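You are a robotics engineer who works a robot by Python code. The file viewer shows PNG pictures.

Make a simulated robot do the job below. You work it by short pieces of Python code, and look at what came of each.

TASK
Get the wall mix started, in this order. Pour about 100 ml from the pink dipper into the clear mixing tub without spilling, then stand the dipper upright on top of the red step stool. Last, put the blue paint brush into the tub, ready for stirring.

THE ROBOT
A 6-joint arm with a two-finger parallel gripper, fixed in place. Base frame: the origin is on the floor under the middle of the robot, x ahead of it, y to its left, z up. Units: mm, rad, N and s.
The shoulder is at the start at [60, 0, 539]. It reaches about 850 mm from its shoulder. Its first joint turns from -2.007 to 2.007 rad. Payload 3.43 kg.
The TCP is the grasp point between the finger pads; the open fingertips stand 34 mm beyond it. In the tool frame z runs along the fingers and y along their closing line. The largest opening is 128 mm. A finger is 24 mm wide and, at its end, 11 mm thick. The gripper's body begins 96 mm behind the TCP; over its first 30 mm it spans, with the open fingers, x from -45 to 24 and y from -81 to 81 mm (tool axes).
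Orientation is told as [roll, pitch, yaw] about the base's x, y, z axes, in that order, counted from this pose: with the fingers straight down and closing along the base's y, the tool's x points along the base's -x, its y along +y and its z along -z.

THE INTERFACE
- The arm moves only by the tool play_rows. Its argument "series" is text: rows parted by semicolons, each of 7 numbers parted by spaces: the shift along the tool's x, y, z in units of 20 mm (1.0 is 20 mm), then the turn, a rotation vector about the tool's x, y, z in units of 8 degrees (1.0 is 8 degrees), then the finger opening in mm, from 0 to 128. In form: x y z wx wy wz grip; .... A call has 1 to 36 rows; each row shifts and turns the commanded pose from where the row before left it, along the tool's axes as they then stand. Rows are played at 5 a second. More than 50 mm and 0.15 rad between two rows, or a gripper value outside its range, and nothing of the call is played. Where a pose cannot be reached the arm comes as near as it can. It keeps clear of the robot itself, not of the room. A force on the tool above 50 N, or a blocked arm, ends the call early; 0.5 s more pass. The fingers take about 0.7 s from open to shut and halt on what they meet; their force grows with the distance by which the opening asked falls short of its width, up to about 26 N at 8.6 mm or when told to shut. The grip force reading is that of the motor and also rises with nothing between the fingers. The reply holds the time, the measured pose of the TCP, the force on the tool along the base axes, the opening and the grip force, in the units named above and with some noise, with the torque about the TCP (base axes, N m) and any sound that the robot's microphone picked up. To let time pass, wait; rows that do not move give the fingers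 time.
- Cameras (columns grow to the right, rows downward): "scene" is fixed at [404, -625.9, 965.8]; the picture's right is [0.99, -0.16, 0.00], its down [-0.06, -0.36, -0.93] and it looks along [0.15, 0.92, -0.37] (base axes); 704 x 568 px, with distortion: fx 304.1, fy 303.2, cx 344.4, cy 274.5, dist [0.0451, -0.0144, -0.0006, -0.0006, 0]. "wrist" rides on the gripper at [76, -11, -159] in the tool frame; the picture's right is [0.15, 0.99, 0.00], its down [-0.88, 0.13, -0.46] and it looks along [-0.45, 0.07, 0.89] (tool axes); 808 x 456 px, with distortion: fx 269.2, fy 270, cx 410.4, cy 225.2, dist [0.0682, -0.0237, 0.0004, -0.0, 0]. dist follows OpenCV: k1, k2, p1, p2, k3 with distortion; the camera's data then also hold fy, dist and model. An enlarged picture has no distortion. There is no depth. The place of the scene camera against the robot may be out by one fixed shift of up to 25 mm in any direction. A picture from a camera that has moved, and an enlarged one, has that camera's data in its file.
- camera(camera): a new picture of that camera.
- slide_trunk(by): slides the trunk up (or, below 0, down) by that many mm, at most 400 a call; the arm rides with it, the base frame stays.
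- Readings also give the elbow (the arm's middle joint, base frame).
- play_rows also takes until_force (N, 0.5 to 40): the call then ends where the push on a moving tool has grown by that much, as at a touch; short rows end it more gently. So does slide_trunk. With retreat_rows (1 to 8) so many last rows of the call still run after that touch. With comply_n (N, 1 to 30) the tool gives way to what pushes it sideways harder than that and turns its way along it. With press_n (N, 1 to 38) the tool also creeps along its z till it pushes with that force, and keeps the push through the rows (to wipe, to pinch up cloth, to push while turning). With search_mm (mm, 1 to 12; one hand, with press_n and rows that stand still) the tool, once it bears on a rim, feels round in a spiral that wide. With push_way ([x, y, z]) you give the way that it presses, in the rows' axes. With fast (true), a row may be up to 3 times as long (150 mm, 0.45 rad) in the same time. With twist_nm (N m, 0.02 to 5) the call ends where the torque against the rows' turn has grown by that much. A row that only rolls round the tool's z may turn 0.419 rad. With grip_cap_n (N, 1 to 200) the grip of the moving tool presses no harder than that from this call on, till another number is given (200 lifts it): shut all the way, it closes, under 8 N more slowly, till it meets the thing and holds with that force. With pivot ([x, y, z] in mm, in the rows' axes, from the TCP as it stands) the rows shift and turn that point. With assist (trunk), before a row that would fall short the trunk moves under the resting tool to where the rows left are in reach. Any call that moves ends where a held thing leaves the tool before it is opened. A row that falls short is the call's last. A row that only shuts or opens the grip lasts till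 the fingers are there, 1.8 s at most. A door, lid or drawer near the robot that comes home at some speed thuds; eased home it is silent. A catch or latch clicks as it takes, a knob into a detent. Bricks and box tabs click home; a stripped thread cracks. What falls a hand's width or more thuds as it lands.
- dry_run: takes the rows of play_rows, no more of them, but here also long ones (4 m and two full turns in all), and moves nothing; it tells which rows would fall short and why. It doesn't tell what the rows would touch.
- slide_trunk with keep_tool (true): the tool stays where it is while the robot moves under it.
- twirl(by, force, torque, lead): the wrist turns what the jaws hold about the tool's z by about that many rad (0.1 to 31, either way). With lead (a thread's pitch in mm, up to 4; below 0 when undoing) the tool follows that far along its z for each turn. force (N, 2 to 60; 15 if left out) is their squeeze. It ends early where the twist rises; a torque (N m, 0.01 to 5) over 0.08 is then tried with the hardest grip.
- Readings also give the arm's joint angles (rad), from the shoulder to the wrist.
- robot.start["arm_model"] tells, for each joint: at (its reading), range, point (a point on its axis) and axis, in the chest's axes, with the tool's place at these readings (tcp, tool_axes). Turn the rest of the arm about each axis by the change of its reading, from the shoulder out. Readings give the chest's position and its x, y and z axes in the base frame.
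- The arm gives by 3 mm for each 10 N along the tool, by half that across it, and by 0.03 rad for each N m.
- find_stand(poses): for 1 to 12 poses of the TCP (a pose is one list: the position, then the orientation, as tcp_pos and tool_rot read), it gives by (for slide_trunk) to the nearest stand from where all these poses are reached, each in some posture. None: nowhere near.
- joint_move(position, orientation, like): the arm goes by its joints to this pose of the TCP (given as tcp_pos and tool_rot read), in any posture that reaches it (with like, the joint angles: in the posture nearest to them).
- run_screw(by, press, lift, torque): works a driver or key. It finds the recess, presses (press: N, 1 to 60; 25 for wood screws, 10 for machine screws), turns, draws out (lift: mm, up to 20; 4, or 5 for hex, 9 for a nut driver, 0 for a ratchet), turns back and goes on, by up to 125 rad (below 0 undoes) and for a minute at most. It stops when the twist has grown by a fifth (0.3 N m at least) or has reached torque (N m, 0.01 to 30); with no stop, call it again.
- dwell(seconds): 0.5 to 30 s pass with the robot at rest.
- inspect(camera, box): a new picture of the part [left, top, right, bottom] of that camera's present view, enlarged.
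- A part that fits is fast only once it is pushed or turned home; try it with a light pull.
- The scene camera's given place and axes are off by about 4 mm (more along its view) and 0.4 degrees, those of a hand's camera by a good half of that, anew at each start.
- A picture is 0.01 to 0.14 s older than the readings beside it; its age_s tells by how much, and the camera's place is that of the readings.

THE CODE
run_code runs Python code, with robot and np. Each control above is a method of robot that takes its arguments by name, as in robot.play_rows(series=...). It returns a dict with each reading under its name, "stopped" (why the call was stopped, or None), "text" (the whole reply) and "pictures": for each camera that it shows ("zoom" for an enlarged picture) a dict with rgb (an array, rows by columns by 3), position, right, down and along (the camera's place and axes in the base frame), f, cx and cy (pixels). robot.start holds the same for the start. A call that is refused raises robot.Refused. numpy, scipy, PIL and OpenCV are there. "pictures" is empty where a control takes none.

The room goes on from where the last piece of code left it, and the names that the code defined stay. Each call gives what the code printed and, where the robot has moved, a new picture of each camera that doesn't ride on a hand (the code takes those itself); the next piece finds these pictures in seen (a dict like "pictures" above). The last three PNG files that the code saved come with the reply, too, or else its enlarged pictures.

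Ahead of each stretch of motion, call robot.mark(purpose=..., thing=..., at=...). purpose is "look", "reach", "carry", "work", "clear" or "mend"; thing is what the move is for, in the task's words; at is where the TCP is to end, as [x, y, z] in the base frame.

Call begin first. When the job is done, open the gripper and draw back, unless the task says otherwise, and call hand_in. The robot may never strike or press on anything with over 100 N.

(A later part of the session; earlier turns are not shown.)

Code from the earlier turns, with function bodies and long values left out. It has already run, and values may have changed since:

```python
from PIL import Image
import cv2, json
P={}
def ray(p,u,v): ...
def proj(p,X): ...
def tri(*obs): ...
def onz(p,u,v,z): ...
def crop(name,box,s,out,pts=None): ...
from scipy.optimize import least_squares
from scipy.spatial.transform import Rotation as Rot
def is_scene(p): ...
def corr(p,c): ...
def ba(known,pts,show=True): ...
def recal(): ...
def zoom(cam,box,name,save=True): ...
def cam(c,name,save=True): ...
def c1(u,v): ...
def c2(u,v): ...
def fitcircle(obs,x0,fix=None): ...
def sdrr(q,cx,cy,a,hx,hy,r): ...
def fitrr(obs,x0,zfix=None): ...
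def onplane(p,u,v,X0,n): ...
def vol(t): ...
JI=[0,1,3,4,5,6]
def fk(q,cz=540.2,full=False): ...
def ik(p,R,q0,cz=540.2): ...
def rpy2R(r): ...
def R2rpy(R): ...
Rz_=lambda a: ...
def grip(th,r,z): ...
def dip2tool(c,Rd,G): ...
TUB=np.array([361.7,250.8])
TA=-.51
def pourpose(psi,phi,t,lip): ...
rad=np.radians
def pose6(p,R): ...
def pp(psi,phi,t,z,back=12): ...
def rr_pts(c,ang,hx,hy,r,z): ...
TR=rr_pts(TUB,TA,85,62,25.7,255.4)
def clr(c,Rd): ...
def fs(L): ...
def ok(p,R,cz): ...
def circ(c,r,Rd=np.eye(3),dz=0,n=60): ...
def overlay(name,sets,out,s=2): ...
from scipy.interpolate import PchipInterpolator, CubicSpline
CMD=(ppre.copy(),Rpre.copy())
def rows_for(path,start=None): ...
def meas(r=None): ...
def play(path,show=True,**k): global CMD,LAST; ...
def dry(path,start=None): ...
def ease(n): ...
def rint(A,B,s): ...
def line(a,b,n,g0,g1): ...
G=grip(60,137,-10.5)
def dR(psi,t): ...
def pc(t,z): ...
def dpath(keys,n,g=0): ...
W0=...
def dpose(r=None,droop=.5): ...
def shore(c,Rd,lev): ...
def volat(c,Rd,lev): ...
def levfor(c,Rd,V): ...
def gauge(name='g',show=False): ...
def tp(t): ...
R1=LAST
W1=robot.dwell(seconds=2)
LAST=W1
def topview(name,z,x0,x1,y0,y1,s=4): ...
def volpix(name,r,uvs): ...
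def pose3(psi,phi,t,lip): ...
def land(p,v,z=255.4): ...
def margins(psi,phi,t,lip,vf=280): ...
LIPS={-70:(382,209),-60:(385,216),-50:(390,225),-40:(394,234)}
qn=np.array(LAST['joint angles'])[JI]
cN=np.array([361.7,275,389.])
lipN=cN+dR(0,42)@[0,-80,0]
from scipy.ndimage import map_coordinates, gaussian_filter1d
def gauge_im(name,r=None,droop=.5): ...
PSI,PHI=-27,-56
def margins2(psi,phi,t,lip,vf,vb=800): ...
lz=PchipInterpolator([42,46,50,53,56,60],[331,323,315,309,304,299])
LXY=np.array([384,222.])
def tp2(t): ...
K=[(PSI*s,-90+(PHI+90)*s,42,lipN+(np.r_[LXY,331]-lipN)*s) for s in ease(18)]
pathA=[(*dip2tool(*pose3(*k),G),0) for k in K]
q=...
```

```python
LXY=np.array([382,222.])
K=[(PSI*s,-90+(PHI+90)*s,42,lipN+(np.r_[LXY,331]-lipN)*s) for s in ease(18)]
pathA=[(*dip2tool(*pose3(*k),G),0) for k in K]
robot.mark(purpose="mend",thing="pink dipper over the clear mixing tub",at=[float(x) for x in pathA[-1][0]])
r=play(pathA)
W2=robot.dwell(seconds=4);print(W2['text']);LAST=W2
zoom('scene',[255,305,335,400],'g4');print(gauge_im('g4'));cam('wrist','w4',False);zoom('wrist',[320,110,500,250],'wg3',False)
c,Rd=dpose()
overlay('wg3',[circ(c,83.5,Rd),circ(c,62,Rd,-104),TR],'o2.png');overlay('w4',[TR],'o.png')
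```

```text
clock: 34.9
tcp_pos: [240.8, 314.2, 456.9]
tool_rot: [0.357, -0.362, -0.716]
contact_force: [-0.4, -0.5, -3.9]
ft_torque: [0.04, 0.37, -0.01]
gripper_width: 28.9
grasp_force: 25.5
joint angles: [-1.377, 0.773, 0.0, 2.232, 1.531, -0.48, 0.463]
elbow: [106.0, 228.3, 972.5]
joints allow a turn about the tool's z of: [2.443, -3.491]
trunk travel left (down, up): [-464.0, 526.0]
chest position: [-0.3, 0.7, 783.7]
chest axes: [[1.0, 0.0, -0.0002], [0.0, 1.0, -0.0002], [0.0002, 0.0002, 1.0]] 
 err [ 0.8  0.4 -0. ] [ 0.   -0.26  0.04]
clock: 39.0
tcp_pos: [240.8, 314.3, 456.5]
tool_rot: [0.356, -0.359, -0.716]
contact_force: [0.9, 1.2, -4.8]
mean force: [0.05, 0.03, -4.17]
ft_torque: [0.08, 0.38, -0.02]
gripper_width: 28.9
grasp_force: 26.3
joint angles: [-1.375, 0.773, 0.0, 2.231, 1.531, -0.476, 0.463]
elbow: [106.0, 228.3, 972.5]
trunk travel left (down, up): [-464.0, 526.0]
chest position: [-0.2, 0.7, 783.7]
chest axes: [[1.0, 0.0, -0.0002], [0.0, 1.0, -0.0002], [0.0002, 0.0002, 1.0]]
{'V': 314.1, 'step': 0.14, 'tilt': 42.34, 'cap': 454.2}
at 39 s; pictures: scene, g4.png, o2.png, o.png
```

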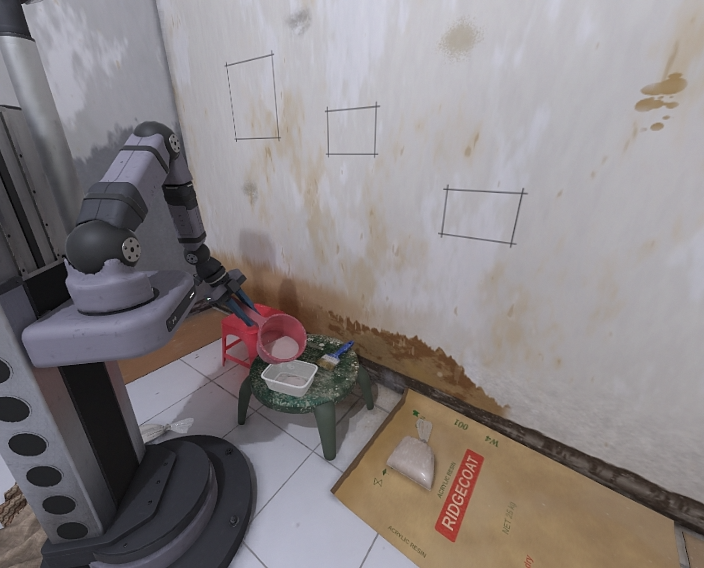

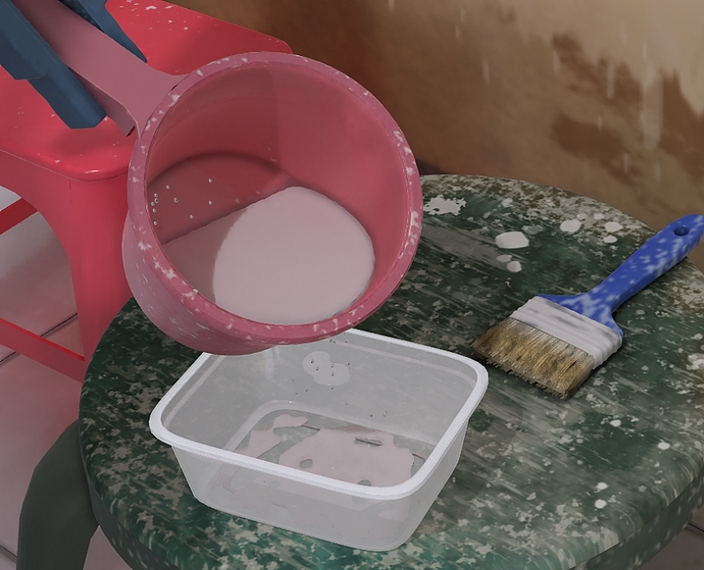

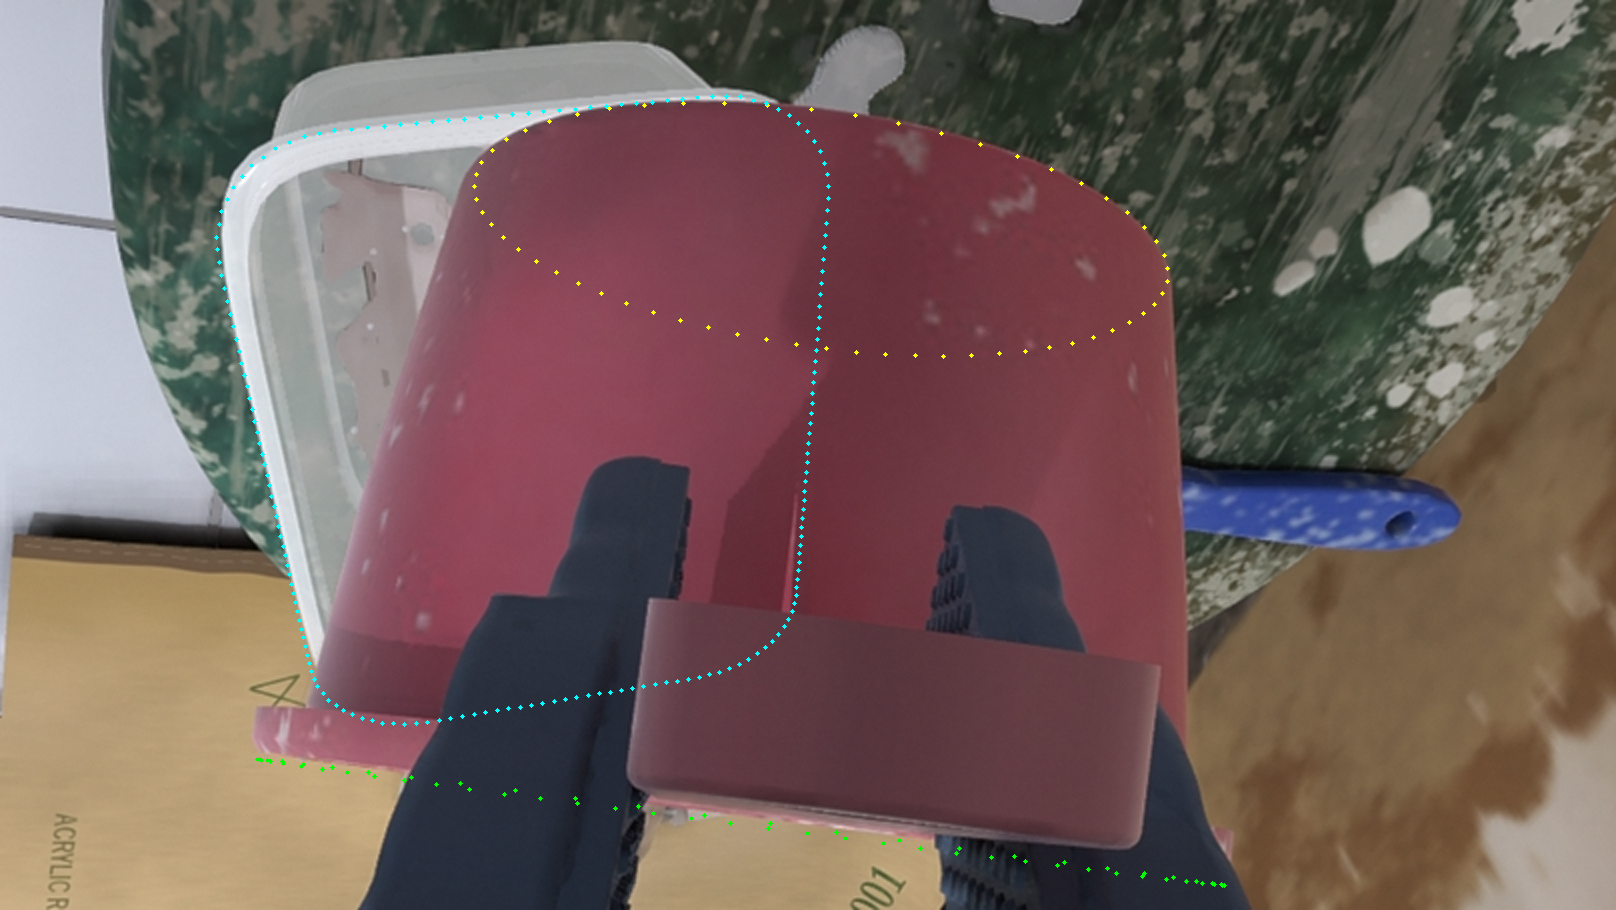

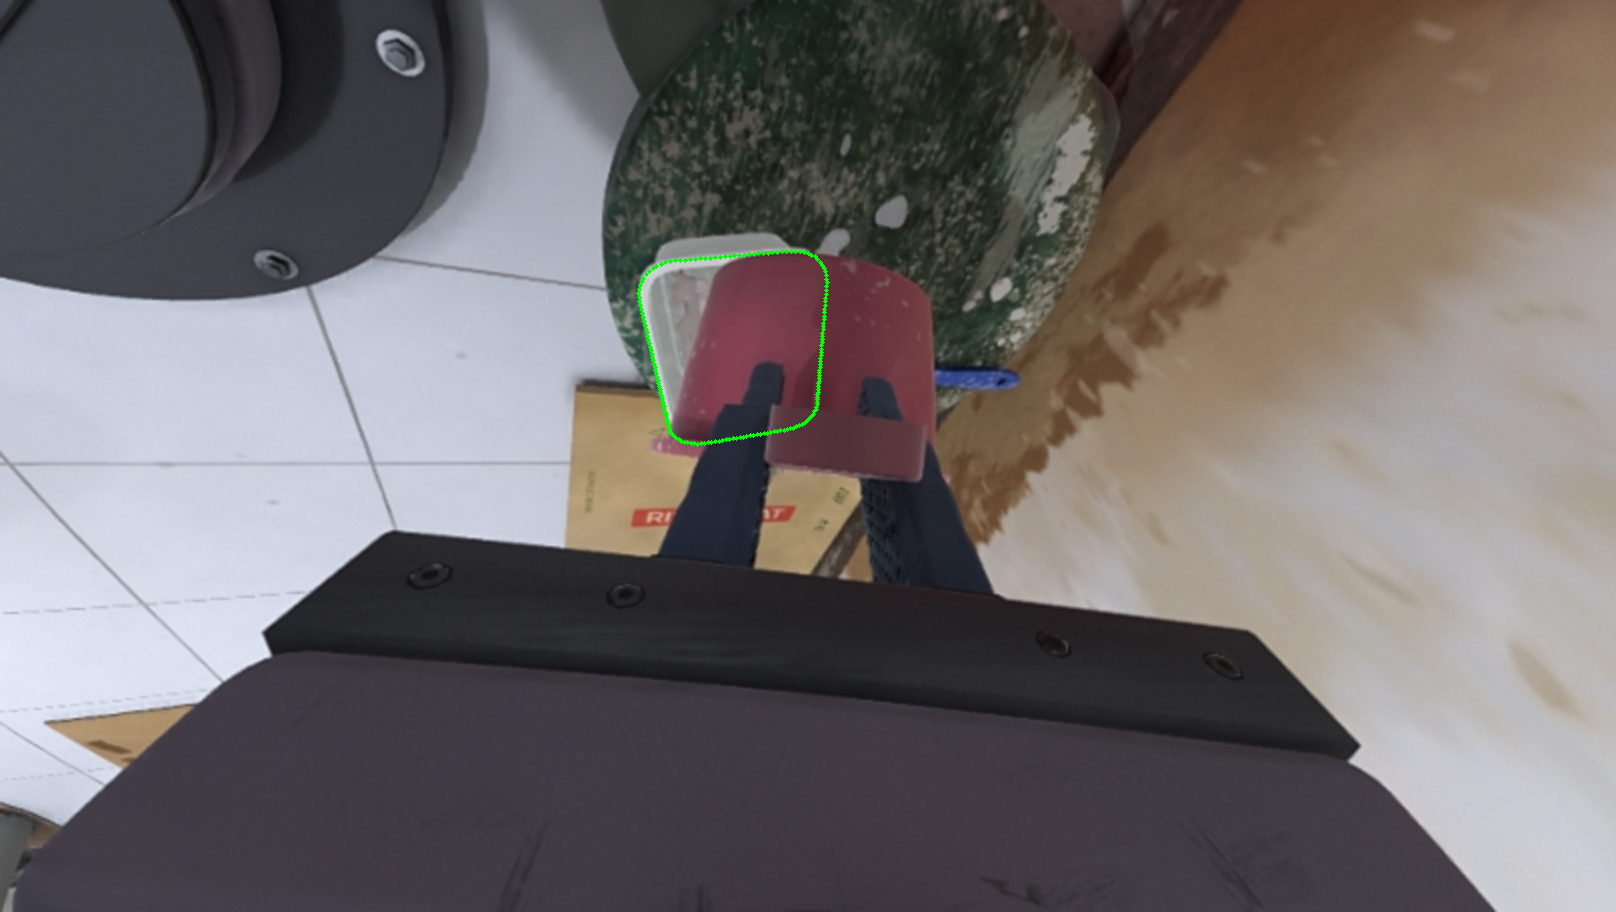

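```python
robot.mark(purpose="work",thing="pour from the pink dipper into the clear mixing tub",at=[float(x) for x in tp2(55)[0]])
ts=[42.4,43.3,44.5,45.8,47.1,48.3,49.4,50.4,51.3,52.1,52.8,53.4,54,54.5,54.8,55]
r=play([tp2(t) for t in ts])
def tipback(t0):return play([tp2(t0+(43-t0)*s) for s in (.1,.33,.6,.82,.95,1)])
DONE=False
for i in range(3):
    zoom('scene',[255,305,335,400],'h%d'%i,False);g=gauge_im('h%d'%i);print(LAST['clock'],g)
    if g['V']<250 and g['step']>.06:
        tipback(55);DONE=True;break
    if i<2:LAST=robot.dwell(seconds=.5);print(LAST.get('mean force'),LAST['ft_torque'])
Image.fromarray(P['h0']['rgb']).save('h0.png');Image.fromarray(P['h%d'%i]['rgb']).save('h1.png');print(DONE)
```

```text
clock: 42.4
tcp_pos: [257.9, 288.1, 464.2]
tool_rot: [0.413, -0.145, -0.73]
contact_force: [0.6, 0.4, -4.1]
ft_torque: [0.04, 0.29, -0.03]
gripper_width: 28.8
grasp_force: 25.9
joint angles: [-1.147, 0.679, 0.0, 2.435, 0.661, -0.415, 1.18]
elbow: [146.2, 195.7, 992.3]
joints allow a turn about the tool's z of: [1.745, -1.222]
trunk travel left (down, up): [-464.0, 526.0]
chest position: [-0.2, 0.7, 783.7]
chest axes: [[1.0, 0.0, -0.0002], [0.0, 1.0, -0.0001], [0.0002, 0.0001, 1.0]] 
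 err [-0.1  1.1  1. ] [-0.21 -0.27  0.01]
42.4 {'V': 233.1, 'step': 0.03, 'tilt': 55.0, 'cap': 219.4}
[0.0, -0.17, -3.99] [0.01, 0.27, -0.01]
43.1 {'V': 304.5, 'step': 0.07, 'tilt': 54.95, 'cap': 220.2}
[-0.03, 0.07, -3.79] [0.0, 0.26, -0.02]
43.8 {'V': 292.9, 'step': 0.08, 'tilt': 55.41, 'cap': 213.5}
False
at 44 s; pictures: scene, h0.png, h1.png
```

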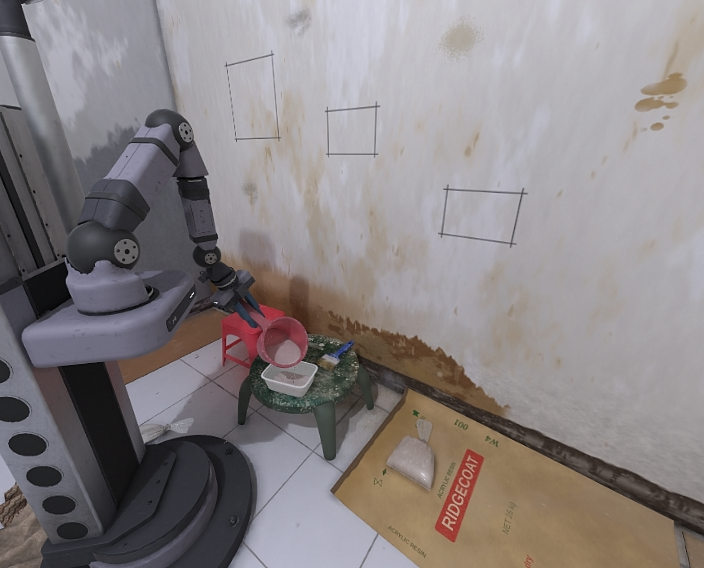

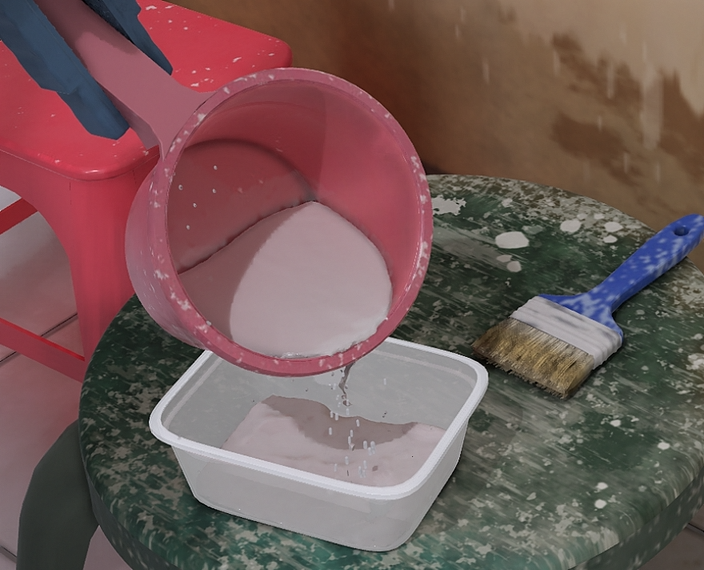

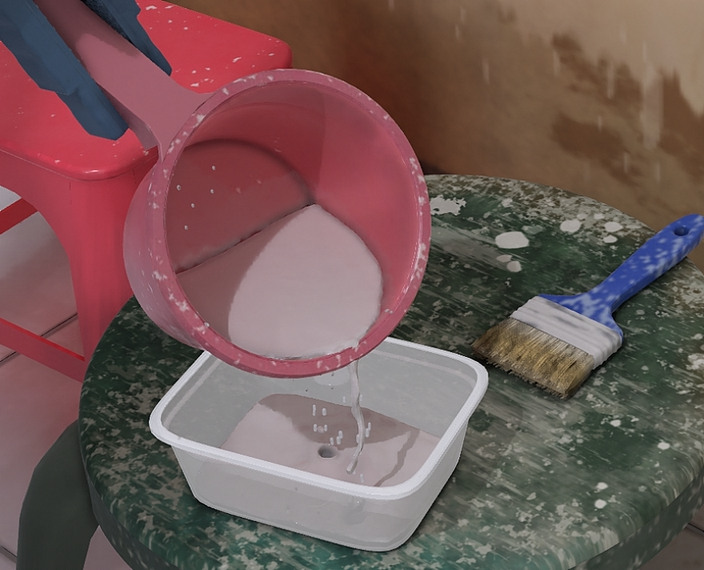

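```python
def gauge2(name,r=None,droop=.5):
    c,Rd=dpose(r,droop);im=P[name]['rgb'].astype(float)
    n=Rd[2];e=np.r_[n[:2]/np.hypot(*n[:2]),0];f=np.array([-e[1],e[0],0])
    ds=np.arange(32,-15,-.1);pr=0
    for x in np.linspace(-25,25,21):
        X=(ds[:,None]*e+x*f+[0,0,-100])@Rd.T+c;uv=proj(P[name],X);pr=pr+map_coordinates(im[...,0],[uv[:,1],uv[:,0]],order=1)/21
    g=gaussian_filter1d(pr,8,order=2);i=np.argmax(g);lev=((ds[i]*e+[0,0,-100])@Rd.T+c)[2]
    return round(float(volat(c,Rd,lev)),1),round(float(ds[i]),1)
H2=LAST
print(gauge2('h0',r),gauge2('h2',H2),gauge2('g4',W2),gauge2('g1',R1))
LAST=robot.dwell(seconds=1);H3=LAST;print(LAST['clock'],LAST.get('mean force'),LAST['ft_torque'])
zoom('scene',[255,305,335,400],'h3');print(gauge_im('h3'),gauge2('h3'))
```

```text
(242.2, -3.7) (256.3, -2.8) (322.3, 20.7) (334.4, 9.3)
48.0 [0.02, -0.16, -3.48] [0.02, 0.28, 0.04]
{'V': 230.0, 'step': 0.09, 'tilt': 55.35, 'cap': 214.3} (242.1, -4.1)
at 48 s; pictures: scene, h3.png
```

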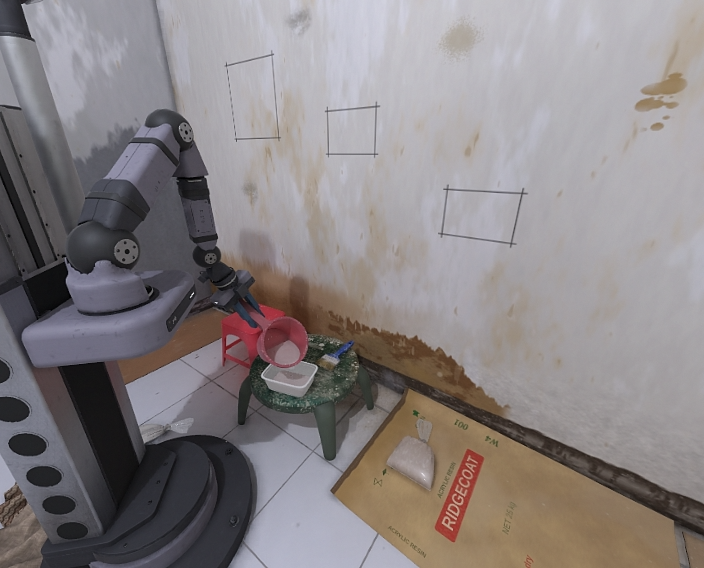

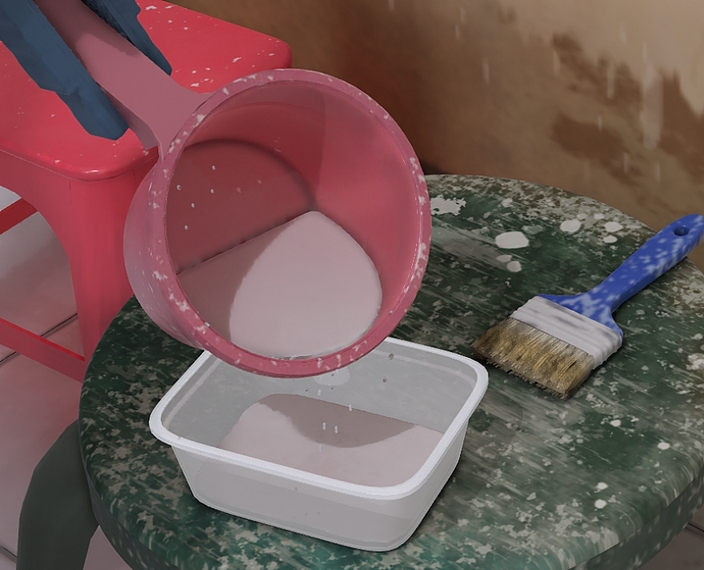

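```python
r=play([tp2(55+(42-55)*s) for s in ease(8)])
W3=robot.dwell(seconds=4);print(W3['text']);LAST=W3
zoom('scene',[255,305,335,400],'g5');print(gauge_im('g5'),gauge2('g5'));zoom('wrist',[280,20,560,240],'wp4');zoom('scene',[262,352,322,400],'g6')
```

```text
clock: 53.3
tcp_pos: [239.4, 313.9, 455.2]
tool_rot: [0.355, -0.354, -0.713]
contact_force: [0.3, 0.1, -3.8]
ft_torque: [0.03, 0.26, 0.01]
gripper_width: 28.8
grasp_force: 26.2
joint angles: [-1.372, 0.771, 0.0, 2.236, 1.52, -0.473, 0.471]
elbow: [103.0, 228.3, 974.3]
joints allow a turn about the tool's z of: [2.443, -3.491]
trunk travel left (down, up): [-464.0, 526.0]
chest position: [-0.3, 0.7, 783.7]
chest axes: [[1.0, 0.0, -0.0001], [0.0, 1.0, -0.0002], [0.0001, 0.0002, 1.0]] 
 err [-0.6  0.1 -1.7] [0.22 0.16 0.17]
clock: 57.4
tcp_pos: [239.4, 313.9, 455.1]
tool_rot: [0.355, -0.354, -0.713]
contact_force: [0.0, -0.7, -3.2]
mean force: [-0.06, 0.09, -3.15]
ft_torque: [0.05, 0.28, -0.02]
gripper_width: 28.8
grasp_force: 25.7
joint angles: [-1.372, 0.771, 0.0, 2.236, 1.517, -0.473, 0.473]
elbow: [103.0, 228.3, 974.3]
trunk travel left (down, up): [-464.0, 526.0]
chest position: [-0.3, 0.7, 783.7]
chest axes: [[1.0, 0.0, -0.0002], [0.0, 1.0, -0.0002], [0.0002, 0.0002, 1.0]]
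{'V': 232.5, 'step': 0.19, 'tilt': 42.61, 'cap': 448.2} (238.8, 10.6)
at 57 s; pictures: scene, g5.png, wp4.png, g6.png
```

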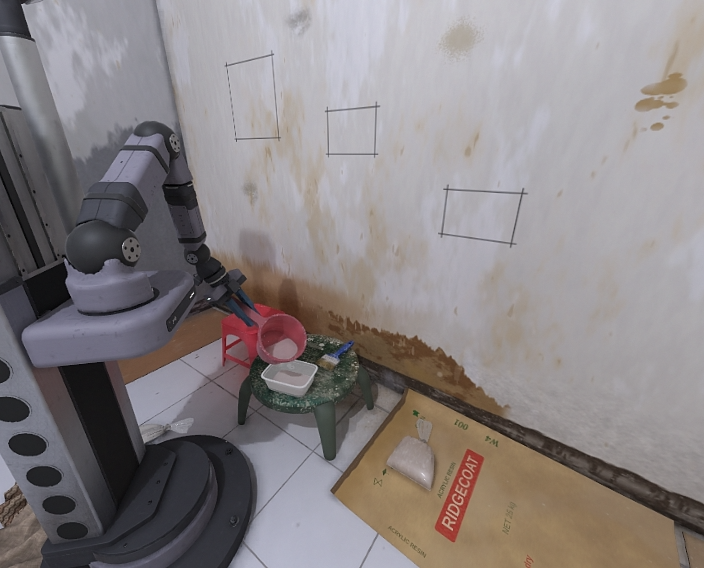

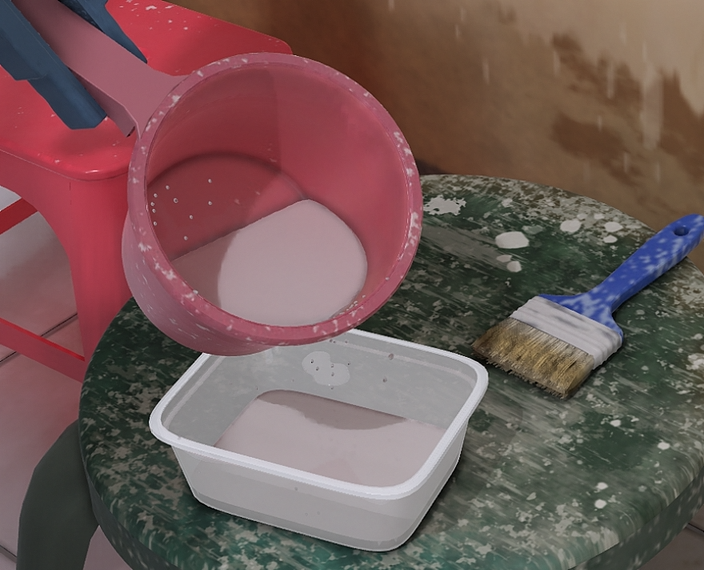

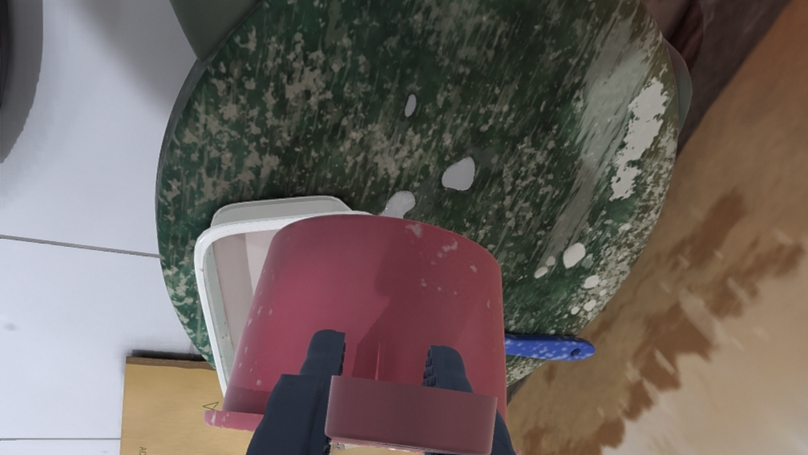

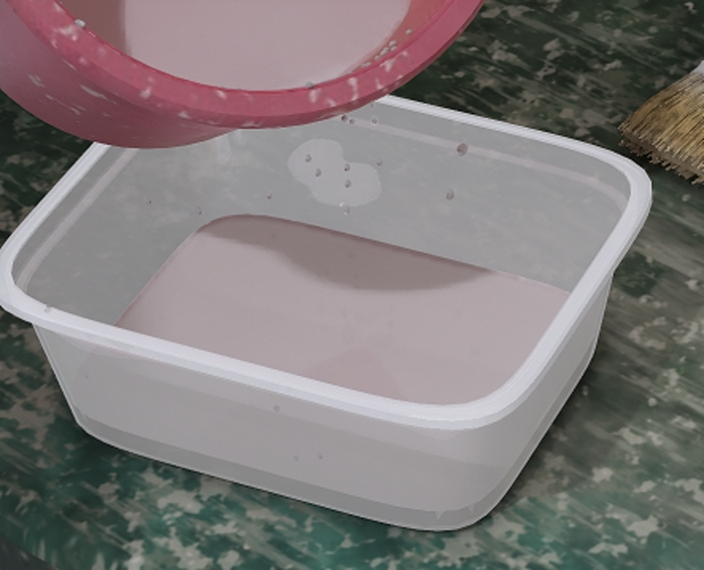

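```python
a=P['g6']['rgb'].astype(float);a=np.clip((a-95)*3.5,0,255).astype(np.uint8)
Image.fromarray(a).resize((1408,1140),Image.BICUBIC).save('e.png')
```

```text
at 57 s; pictures: e.png
```

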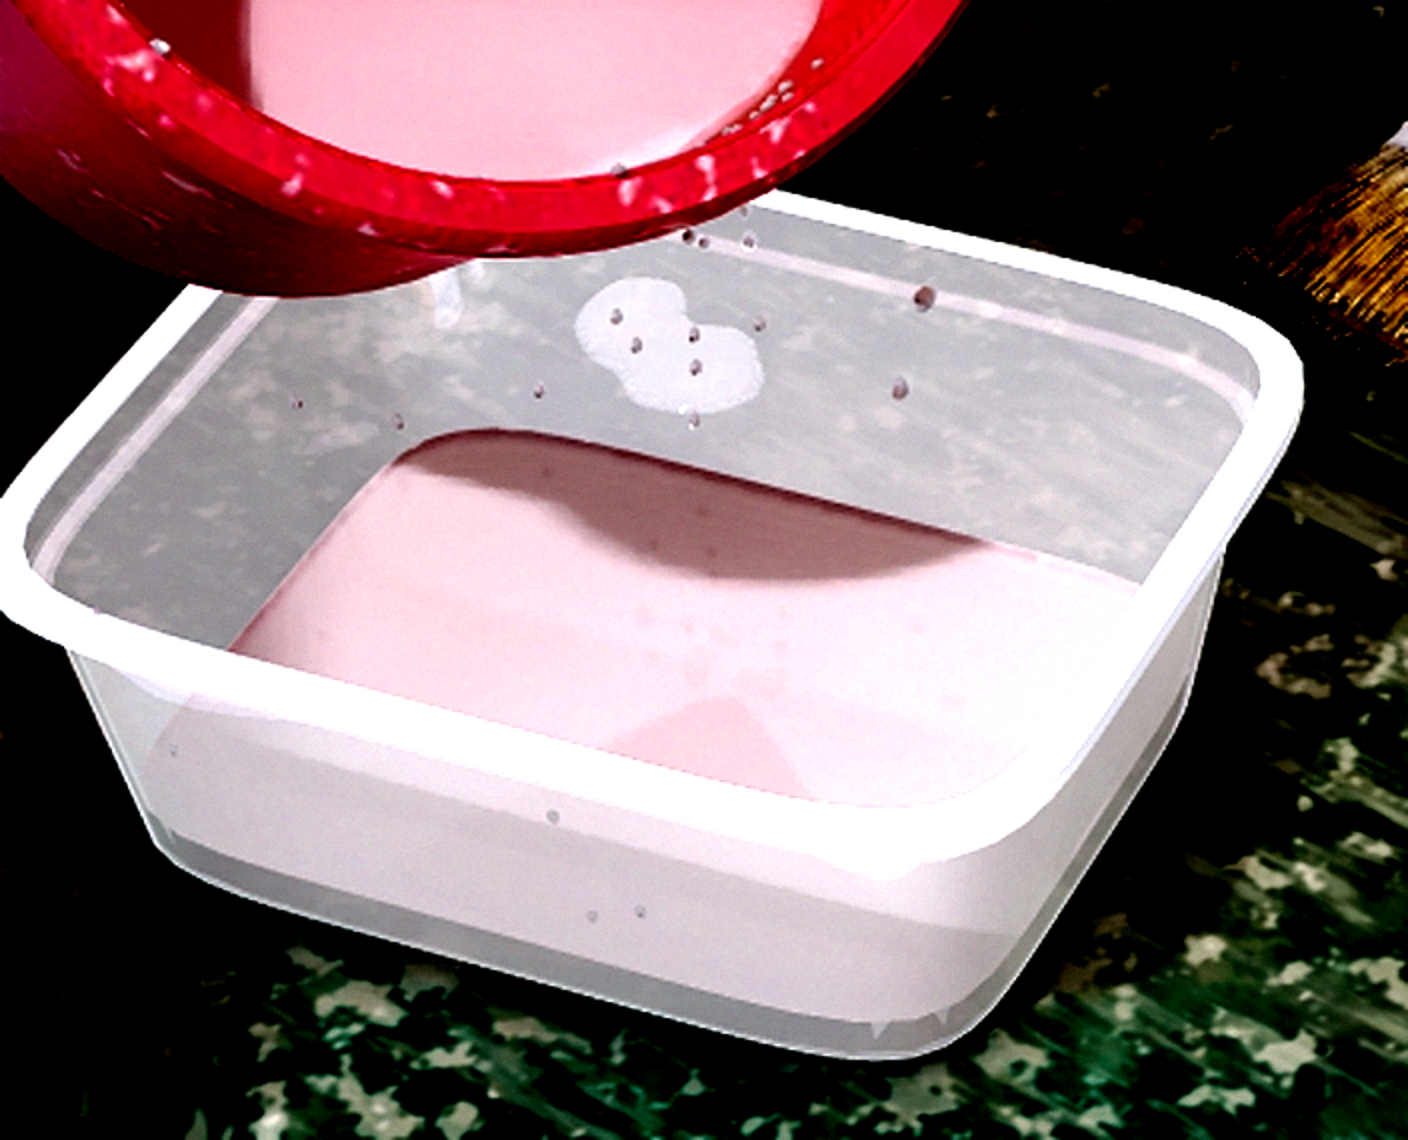

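```python
lo=[('g6',u/2-.5,v/2-.5) for u,v in [(230,650),(310,548),(390,460),(470,428),(560,435),(750,483),(1000,542),(1138,583),(1130,775),(1060,875),(990,982),(900,1024),(800,1010),(550,945),(300,878),(175,835),(142,780)]]
def res(x):return [sdrr(onz(n,u,v,x[3]),TUB[0]+x[4],TUB[1],TA,*x[:3]) for n,u,v in lo]
s=least_squares(res,[72,50,20,210,0]);hx,hy,rr_,zl,_=s.x;A=4*hx*hy-(4-np.pi)*rr_**2;print(s.x.round(1),s.fun.round(1),A)
fl=[('sz6',*a) for a in [(255,340),(280,307),(310,287),(350,294),(450,321),(530,342),(480,432),(440,455),(350,432),(240,402),(224,385)]]
def res2(x):return [sdrr(onz(n,u,v,x[3]),TUB[0]+x[4],TUB[1],TA,*x[:3]) for n,u,v in fl]
s2=least_squares(res2,[55,33,8,202,0]);print(s2.x.round(1),s2.fun.round(1))
print('table spots',tri(('wg3',1397/2,223/2),('sz4',284,203)),tri(('wg3',1451/2,307/2),('sz4',364,183)),tri(('wg3',1294/2,277/2),('sz4',287,238)))
print('brush hole',tri(('wg3',1400/2,524/2),('sz4',514,189)))
print('stool spots',tri(('wz8',194,237),('wz2',375,340),('sz3',399,228)),tri(('wz8',633,186),('wz2',429,128),('sz3',219,221)))
```

```text
[6.960e+01 4.870e+01 1.950e+01 2.096e+02 2.000e-01] [-0.5  0.4  0.2 -0.1 -0.4 -0.2  0.8 -0.1  0.1 -0.4  0.2  0.  -0.9  0.1
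  0.7  0.1 -0.2] 13232.465751824288
[ 51.2  32.3  10.  201.3  -1.8] [-0.   0.6 -0.2 -0.2 -0.5  1.  -0.4 -0.6  0.3  0.7 -0.6]
table spots (array([489.5, 466.2, 200. ]), [array([0.1, 0.1, 0.1]), array([-0.1, -0.1, -0.1])]) (array([532.3, 476.4, 200.4]), [array([0.2, 0.2, 0.3]), array([-0.2, -0.2, -0.3])]) (array([488. , 434.8, 200.5]), [array([0.2, 0.1, 0.2]), array([-0.2, -0.1, -0.2])])
brush hole (array([605.9, 443. , 210.6]), [array([0.4, 0.4, 0.7]), array([-0.4, -0.4, -0.7])])
stool spots (array([250.7, 663.7, 208.6]), [array([0. , 1.7, 3.4]), array([-17.6,  -7.5,  -9.3]), array([17.5,  5.8,  5.9])]) (array([113.9, 634.3, 234.1]), [array([-0.5,  0. ,  0.2]), array([ 0.1, -0. , -0. ]), array([ 0.4,  0. , -0.2])])
at 57 s; pictures: none, as the robot has not moved
```

```python
def dR2(psi,t,beta=PHI-PSI):
    ph=rad(psi+beta);return Rot.from_rotvec(np.array([-np.sin(ph),np.cos(ph),0])*rad(t)).as_matrix()@Rz_(rad(psi))
c0,Rd0=pose3(PSI,PHI,42,[*LXY,331]);ST=np.array([191.5,690.])
keys=[(c0,PSI,42),(np.array([352,281,392.]),-22,22),(np.array([350,340,395.]),-8,4),(np.array([300,500,395.]),22,-.4),(np.array([222,648,383.]),48,-.5),(np.r_[ST,356.],55,-.5)]
A=np.array([np.r_[c,ps,t] for c,ps,t in keys]);u=np.r_[0,np.cumsum(np.linalg.norm(np.diff(A,axis=0)*[1,1,1,2.5,3],axis=1))]
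S=PchipInterpolator(u/u[-1],A)(ease(30));path=[(*dip2tool(a[:3],dR2(a[3],a[4]),G),0) for a in S]
cl=[float(clr(a[:3],dR2(a[3],a[4]))[0]) for a in S];print(min(cl))
q=np.array(LAST['joint angles'])[JI];Q=[]
for p,R,_ in path:q,e=ik(p,R,q,784);Q.append(q)
print(np.round(Q[::4],2),np.abs(np.diff(Q,axis=0)).max(0).round(2))
pset,Rset=dip2tool(np.r_[ST,340.],dR2(55,-.5),G)
if 'every row' in dry(path+[(pset-[0,0,5],Rset,0)])['text'] and min(cl)>10:
    robot.mark(purpose="carry",thing="pink dipper onto the red step stool",at=[float(x) for x in pset])
    r=play(path)
    cam('wrist','w5');zoom('scene',[205,270,305,370],'s5')
```

```text
18.0
[[-1.38  0.78  2.22  1.57 -0.48  0.42]
 [-1.51  0.95  2.01  1.9  -0.69  0.09]
 [-1.68  1.27  1.67  1.98 -1.01 -0.15]
 [-1.77  1.37  1.61  1.77 -1.06 -0.18]
 [-1.81  1.39  1.6   1.48 -1.03 -0.18]
 [-1.79  1.41  1.57  1.19 -0.99 -0.18]
 [-1.76  1.47  1.47  0.99 -0.93 -0.21]
 [-1.75  1.55  1.34  0.92 -0.89 -0.23]] [0.05 0.09 0.1  0.09 0.09 0.09]
DRY every row is in reach
clock: 63.8
tcp_pos: [113.0, 576.3, 345.5]
tool_rot: [-0.008, -1.054, 0.968]
contact_force: [0.2, 0.1, -3.1]
ft_torque: [-0.33, 0.23, 0.03]
gripper_width: 28.8
grasp_force: 26.3
joint angles: [-1.751, 1.552, 0.0, 1.342, 0.92, -0.892, -0.23]
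elbow: [8.8, 294.7, 752.7]
joints allow a turn about the tool's z of: [3.142, -2.793]
trunk travel left (down, up): [-464.0, 526.0]
chest position: [-0.4, 0.8, 783.7]
chest axes: [[1.0, 0.0, -0.0001], [0.0, 1.0, -0.0004], [0.0001, 0.0004, 1.0]] 
 err [-0.  -1.5  1. ] [-0.03  0.04  0.06]
at 64 s; pictures: scene, w5.png, s5.png
```

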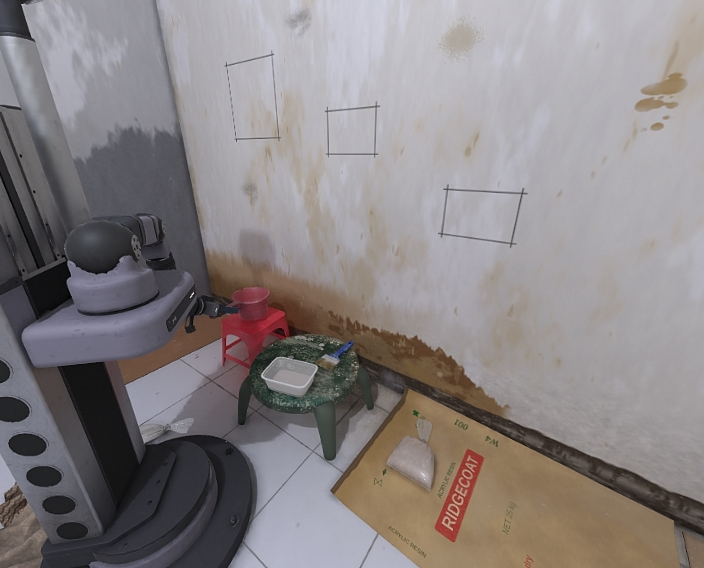

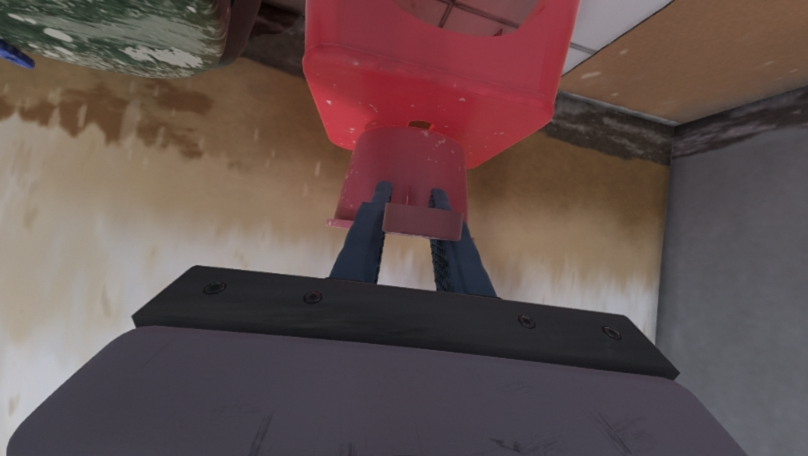

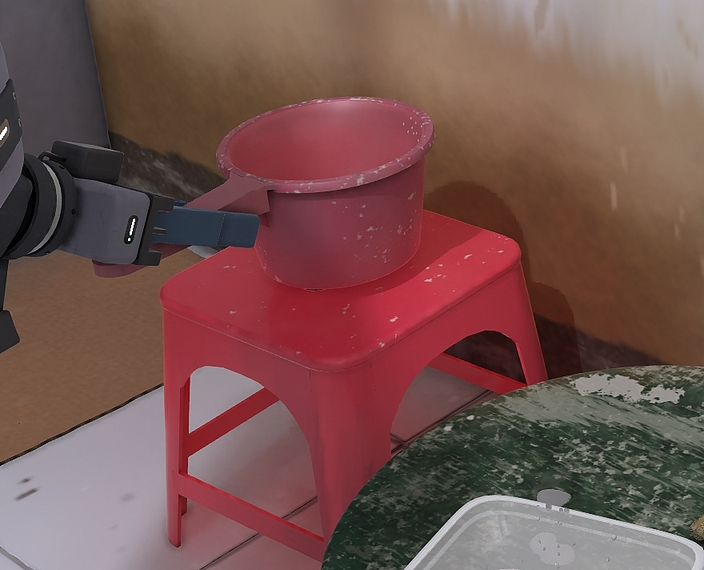

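```python
p0,R0_=CMD
dz=np.cumsum([2,3,3,2.5,2,1.5,1.2,1.2,1.2,1.2,1.2,1.2,1.2,1.2])
r=play([(p0-[0,0,d],R0_,0) for d in dz],until_force=2.5)
print(dpose()[0]);zoom('scene',[205,270,305,370],'s6');zoom('wrist',[320,90,500,250],'wg4')
```

```text
clock: 66.5
tcp_pos: [112.7, 577.4, 328.3]
tool_rot: [0.0, -1.062, 0.962]
contact_force: [-0.3, 0.5, -1.6]
ft_torque: [-0.12, 0.19, -0.01]
gripper_width: 28.8
grasp_force: 25.7
joint angles: [-1.751, 1.614, 0.0, 1.274, 0.92, -0.894, -0.23]
elbow: [8.8, 291.4, 735.4]
joints allow a turn about the tool's z of: [3.142, -2.618]
trunk travel left (down, up): [-464.0, 526.0]
chest position: [-0.4, 0.7, 783.7]
chest axes: [[1.0, 0.0, -0.0001], [0.0, 1.0, -0.0002], [0.0001, 0.0002, 1.0]]
stopped in row 11: the force on the tool changed by as much as was asked; the commanded pose now lies on the row's line, as far along as the tool got 
 err [-0.3 -0.4  7.4] [ 0.48 -0.04  0.12]
[192.10491193 690.1925971  340.2778963 ]
at 66 s; pictures: scene, s6.png, wg4.png
```

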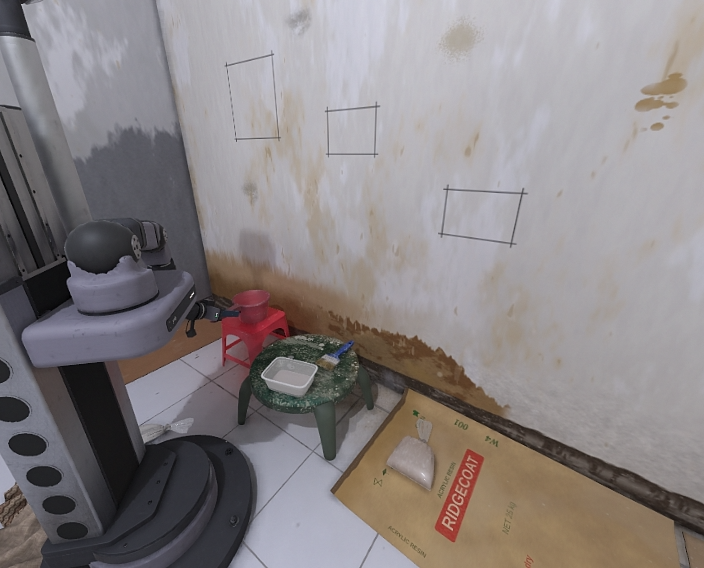

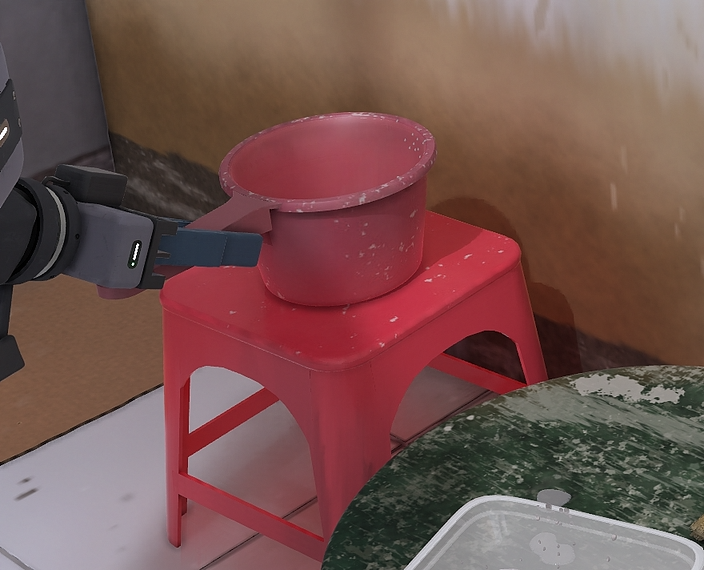

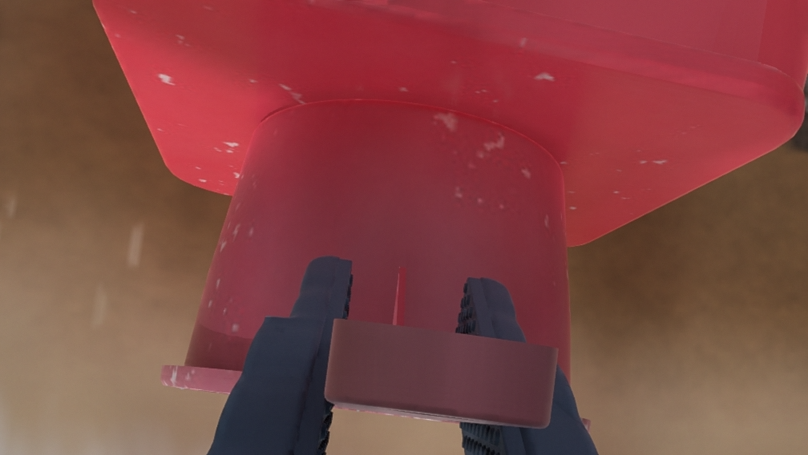

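```python
CMD=(np.r_[p0[:2],328.0],R0_)
print(tri(('wz7',278,161),('sz4',396,362)),tri(('wz7',513,186),('sz4',283,306)),tri(('wz7',319,220),('sz4',431,331)),tri(('wz7',482,266),('sz4',383,275)),tri(('wz7',495,98),('sz4',232,344)))
zoom('scene',[312,335,360,378],'sb')
def grid(im,x0,y1,s=4):
    im=im.copy()
    for x in range(0,im.shape[1],20*s):cv2.line(im,(x,0),(x,im.shape[0]),(255,255,0),1);cv2.putText(im,str(x0+x//s),(x+2,12),0,.4,(255,255,0))
    for y in range(0,im.shape[0],20*s):cv2.line(im,(0,y),(im.shape[1],y),(255,255,0),1);cv2.putText(im,str(y1-y//s),(2,y-2),0,.4,(255,255,0))
    return im
Image.fromarray(np.hstack([grid(topview('sb',212,440,640,280,480),440,480),grid(topview('wg3',212,440,640,280,480),440,480)])).save('tv.png')
Image.fromarray(grid(topview('wz7',213,440,640,280,480),440,480)).save('tv2.png')
```

```text
(array([528. , 317.9, 210.4]), [array([-0.1, -0.1, -0.2]), array([0.1, 0.1, 0.2])]) (array([479.8, 366.2, 210.4]), [array([0.2, 0.4, 0.6]), array([-0.2, -0.4, -0.6])]) (array([547.5, 338.7, 209.8]), [array([-0.1, -0.2, -0.3]), array([0.1, 0.2, 0.3])]) (array([530.6, 385.9, 207.6]), [array([0.2, 0.6, 0.8]), array([-0.2, -0.6, -0.8])]) (array([453.6, 343.9, 208.6]), [array([0.3, 0.5, 0.6]), array([-0.3, -0.5, -0.6])])
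at 66 s; pictures: sb.png, tv.png, tv2.png
```

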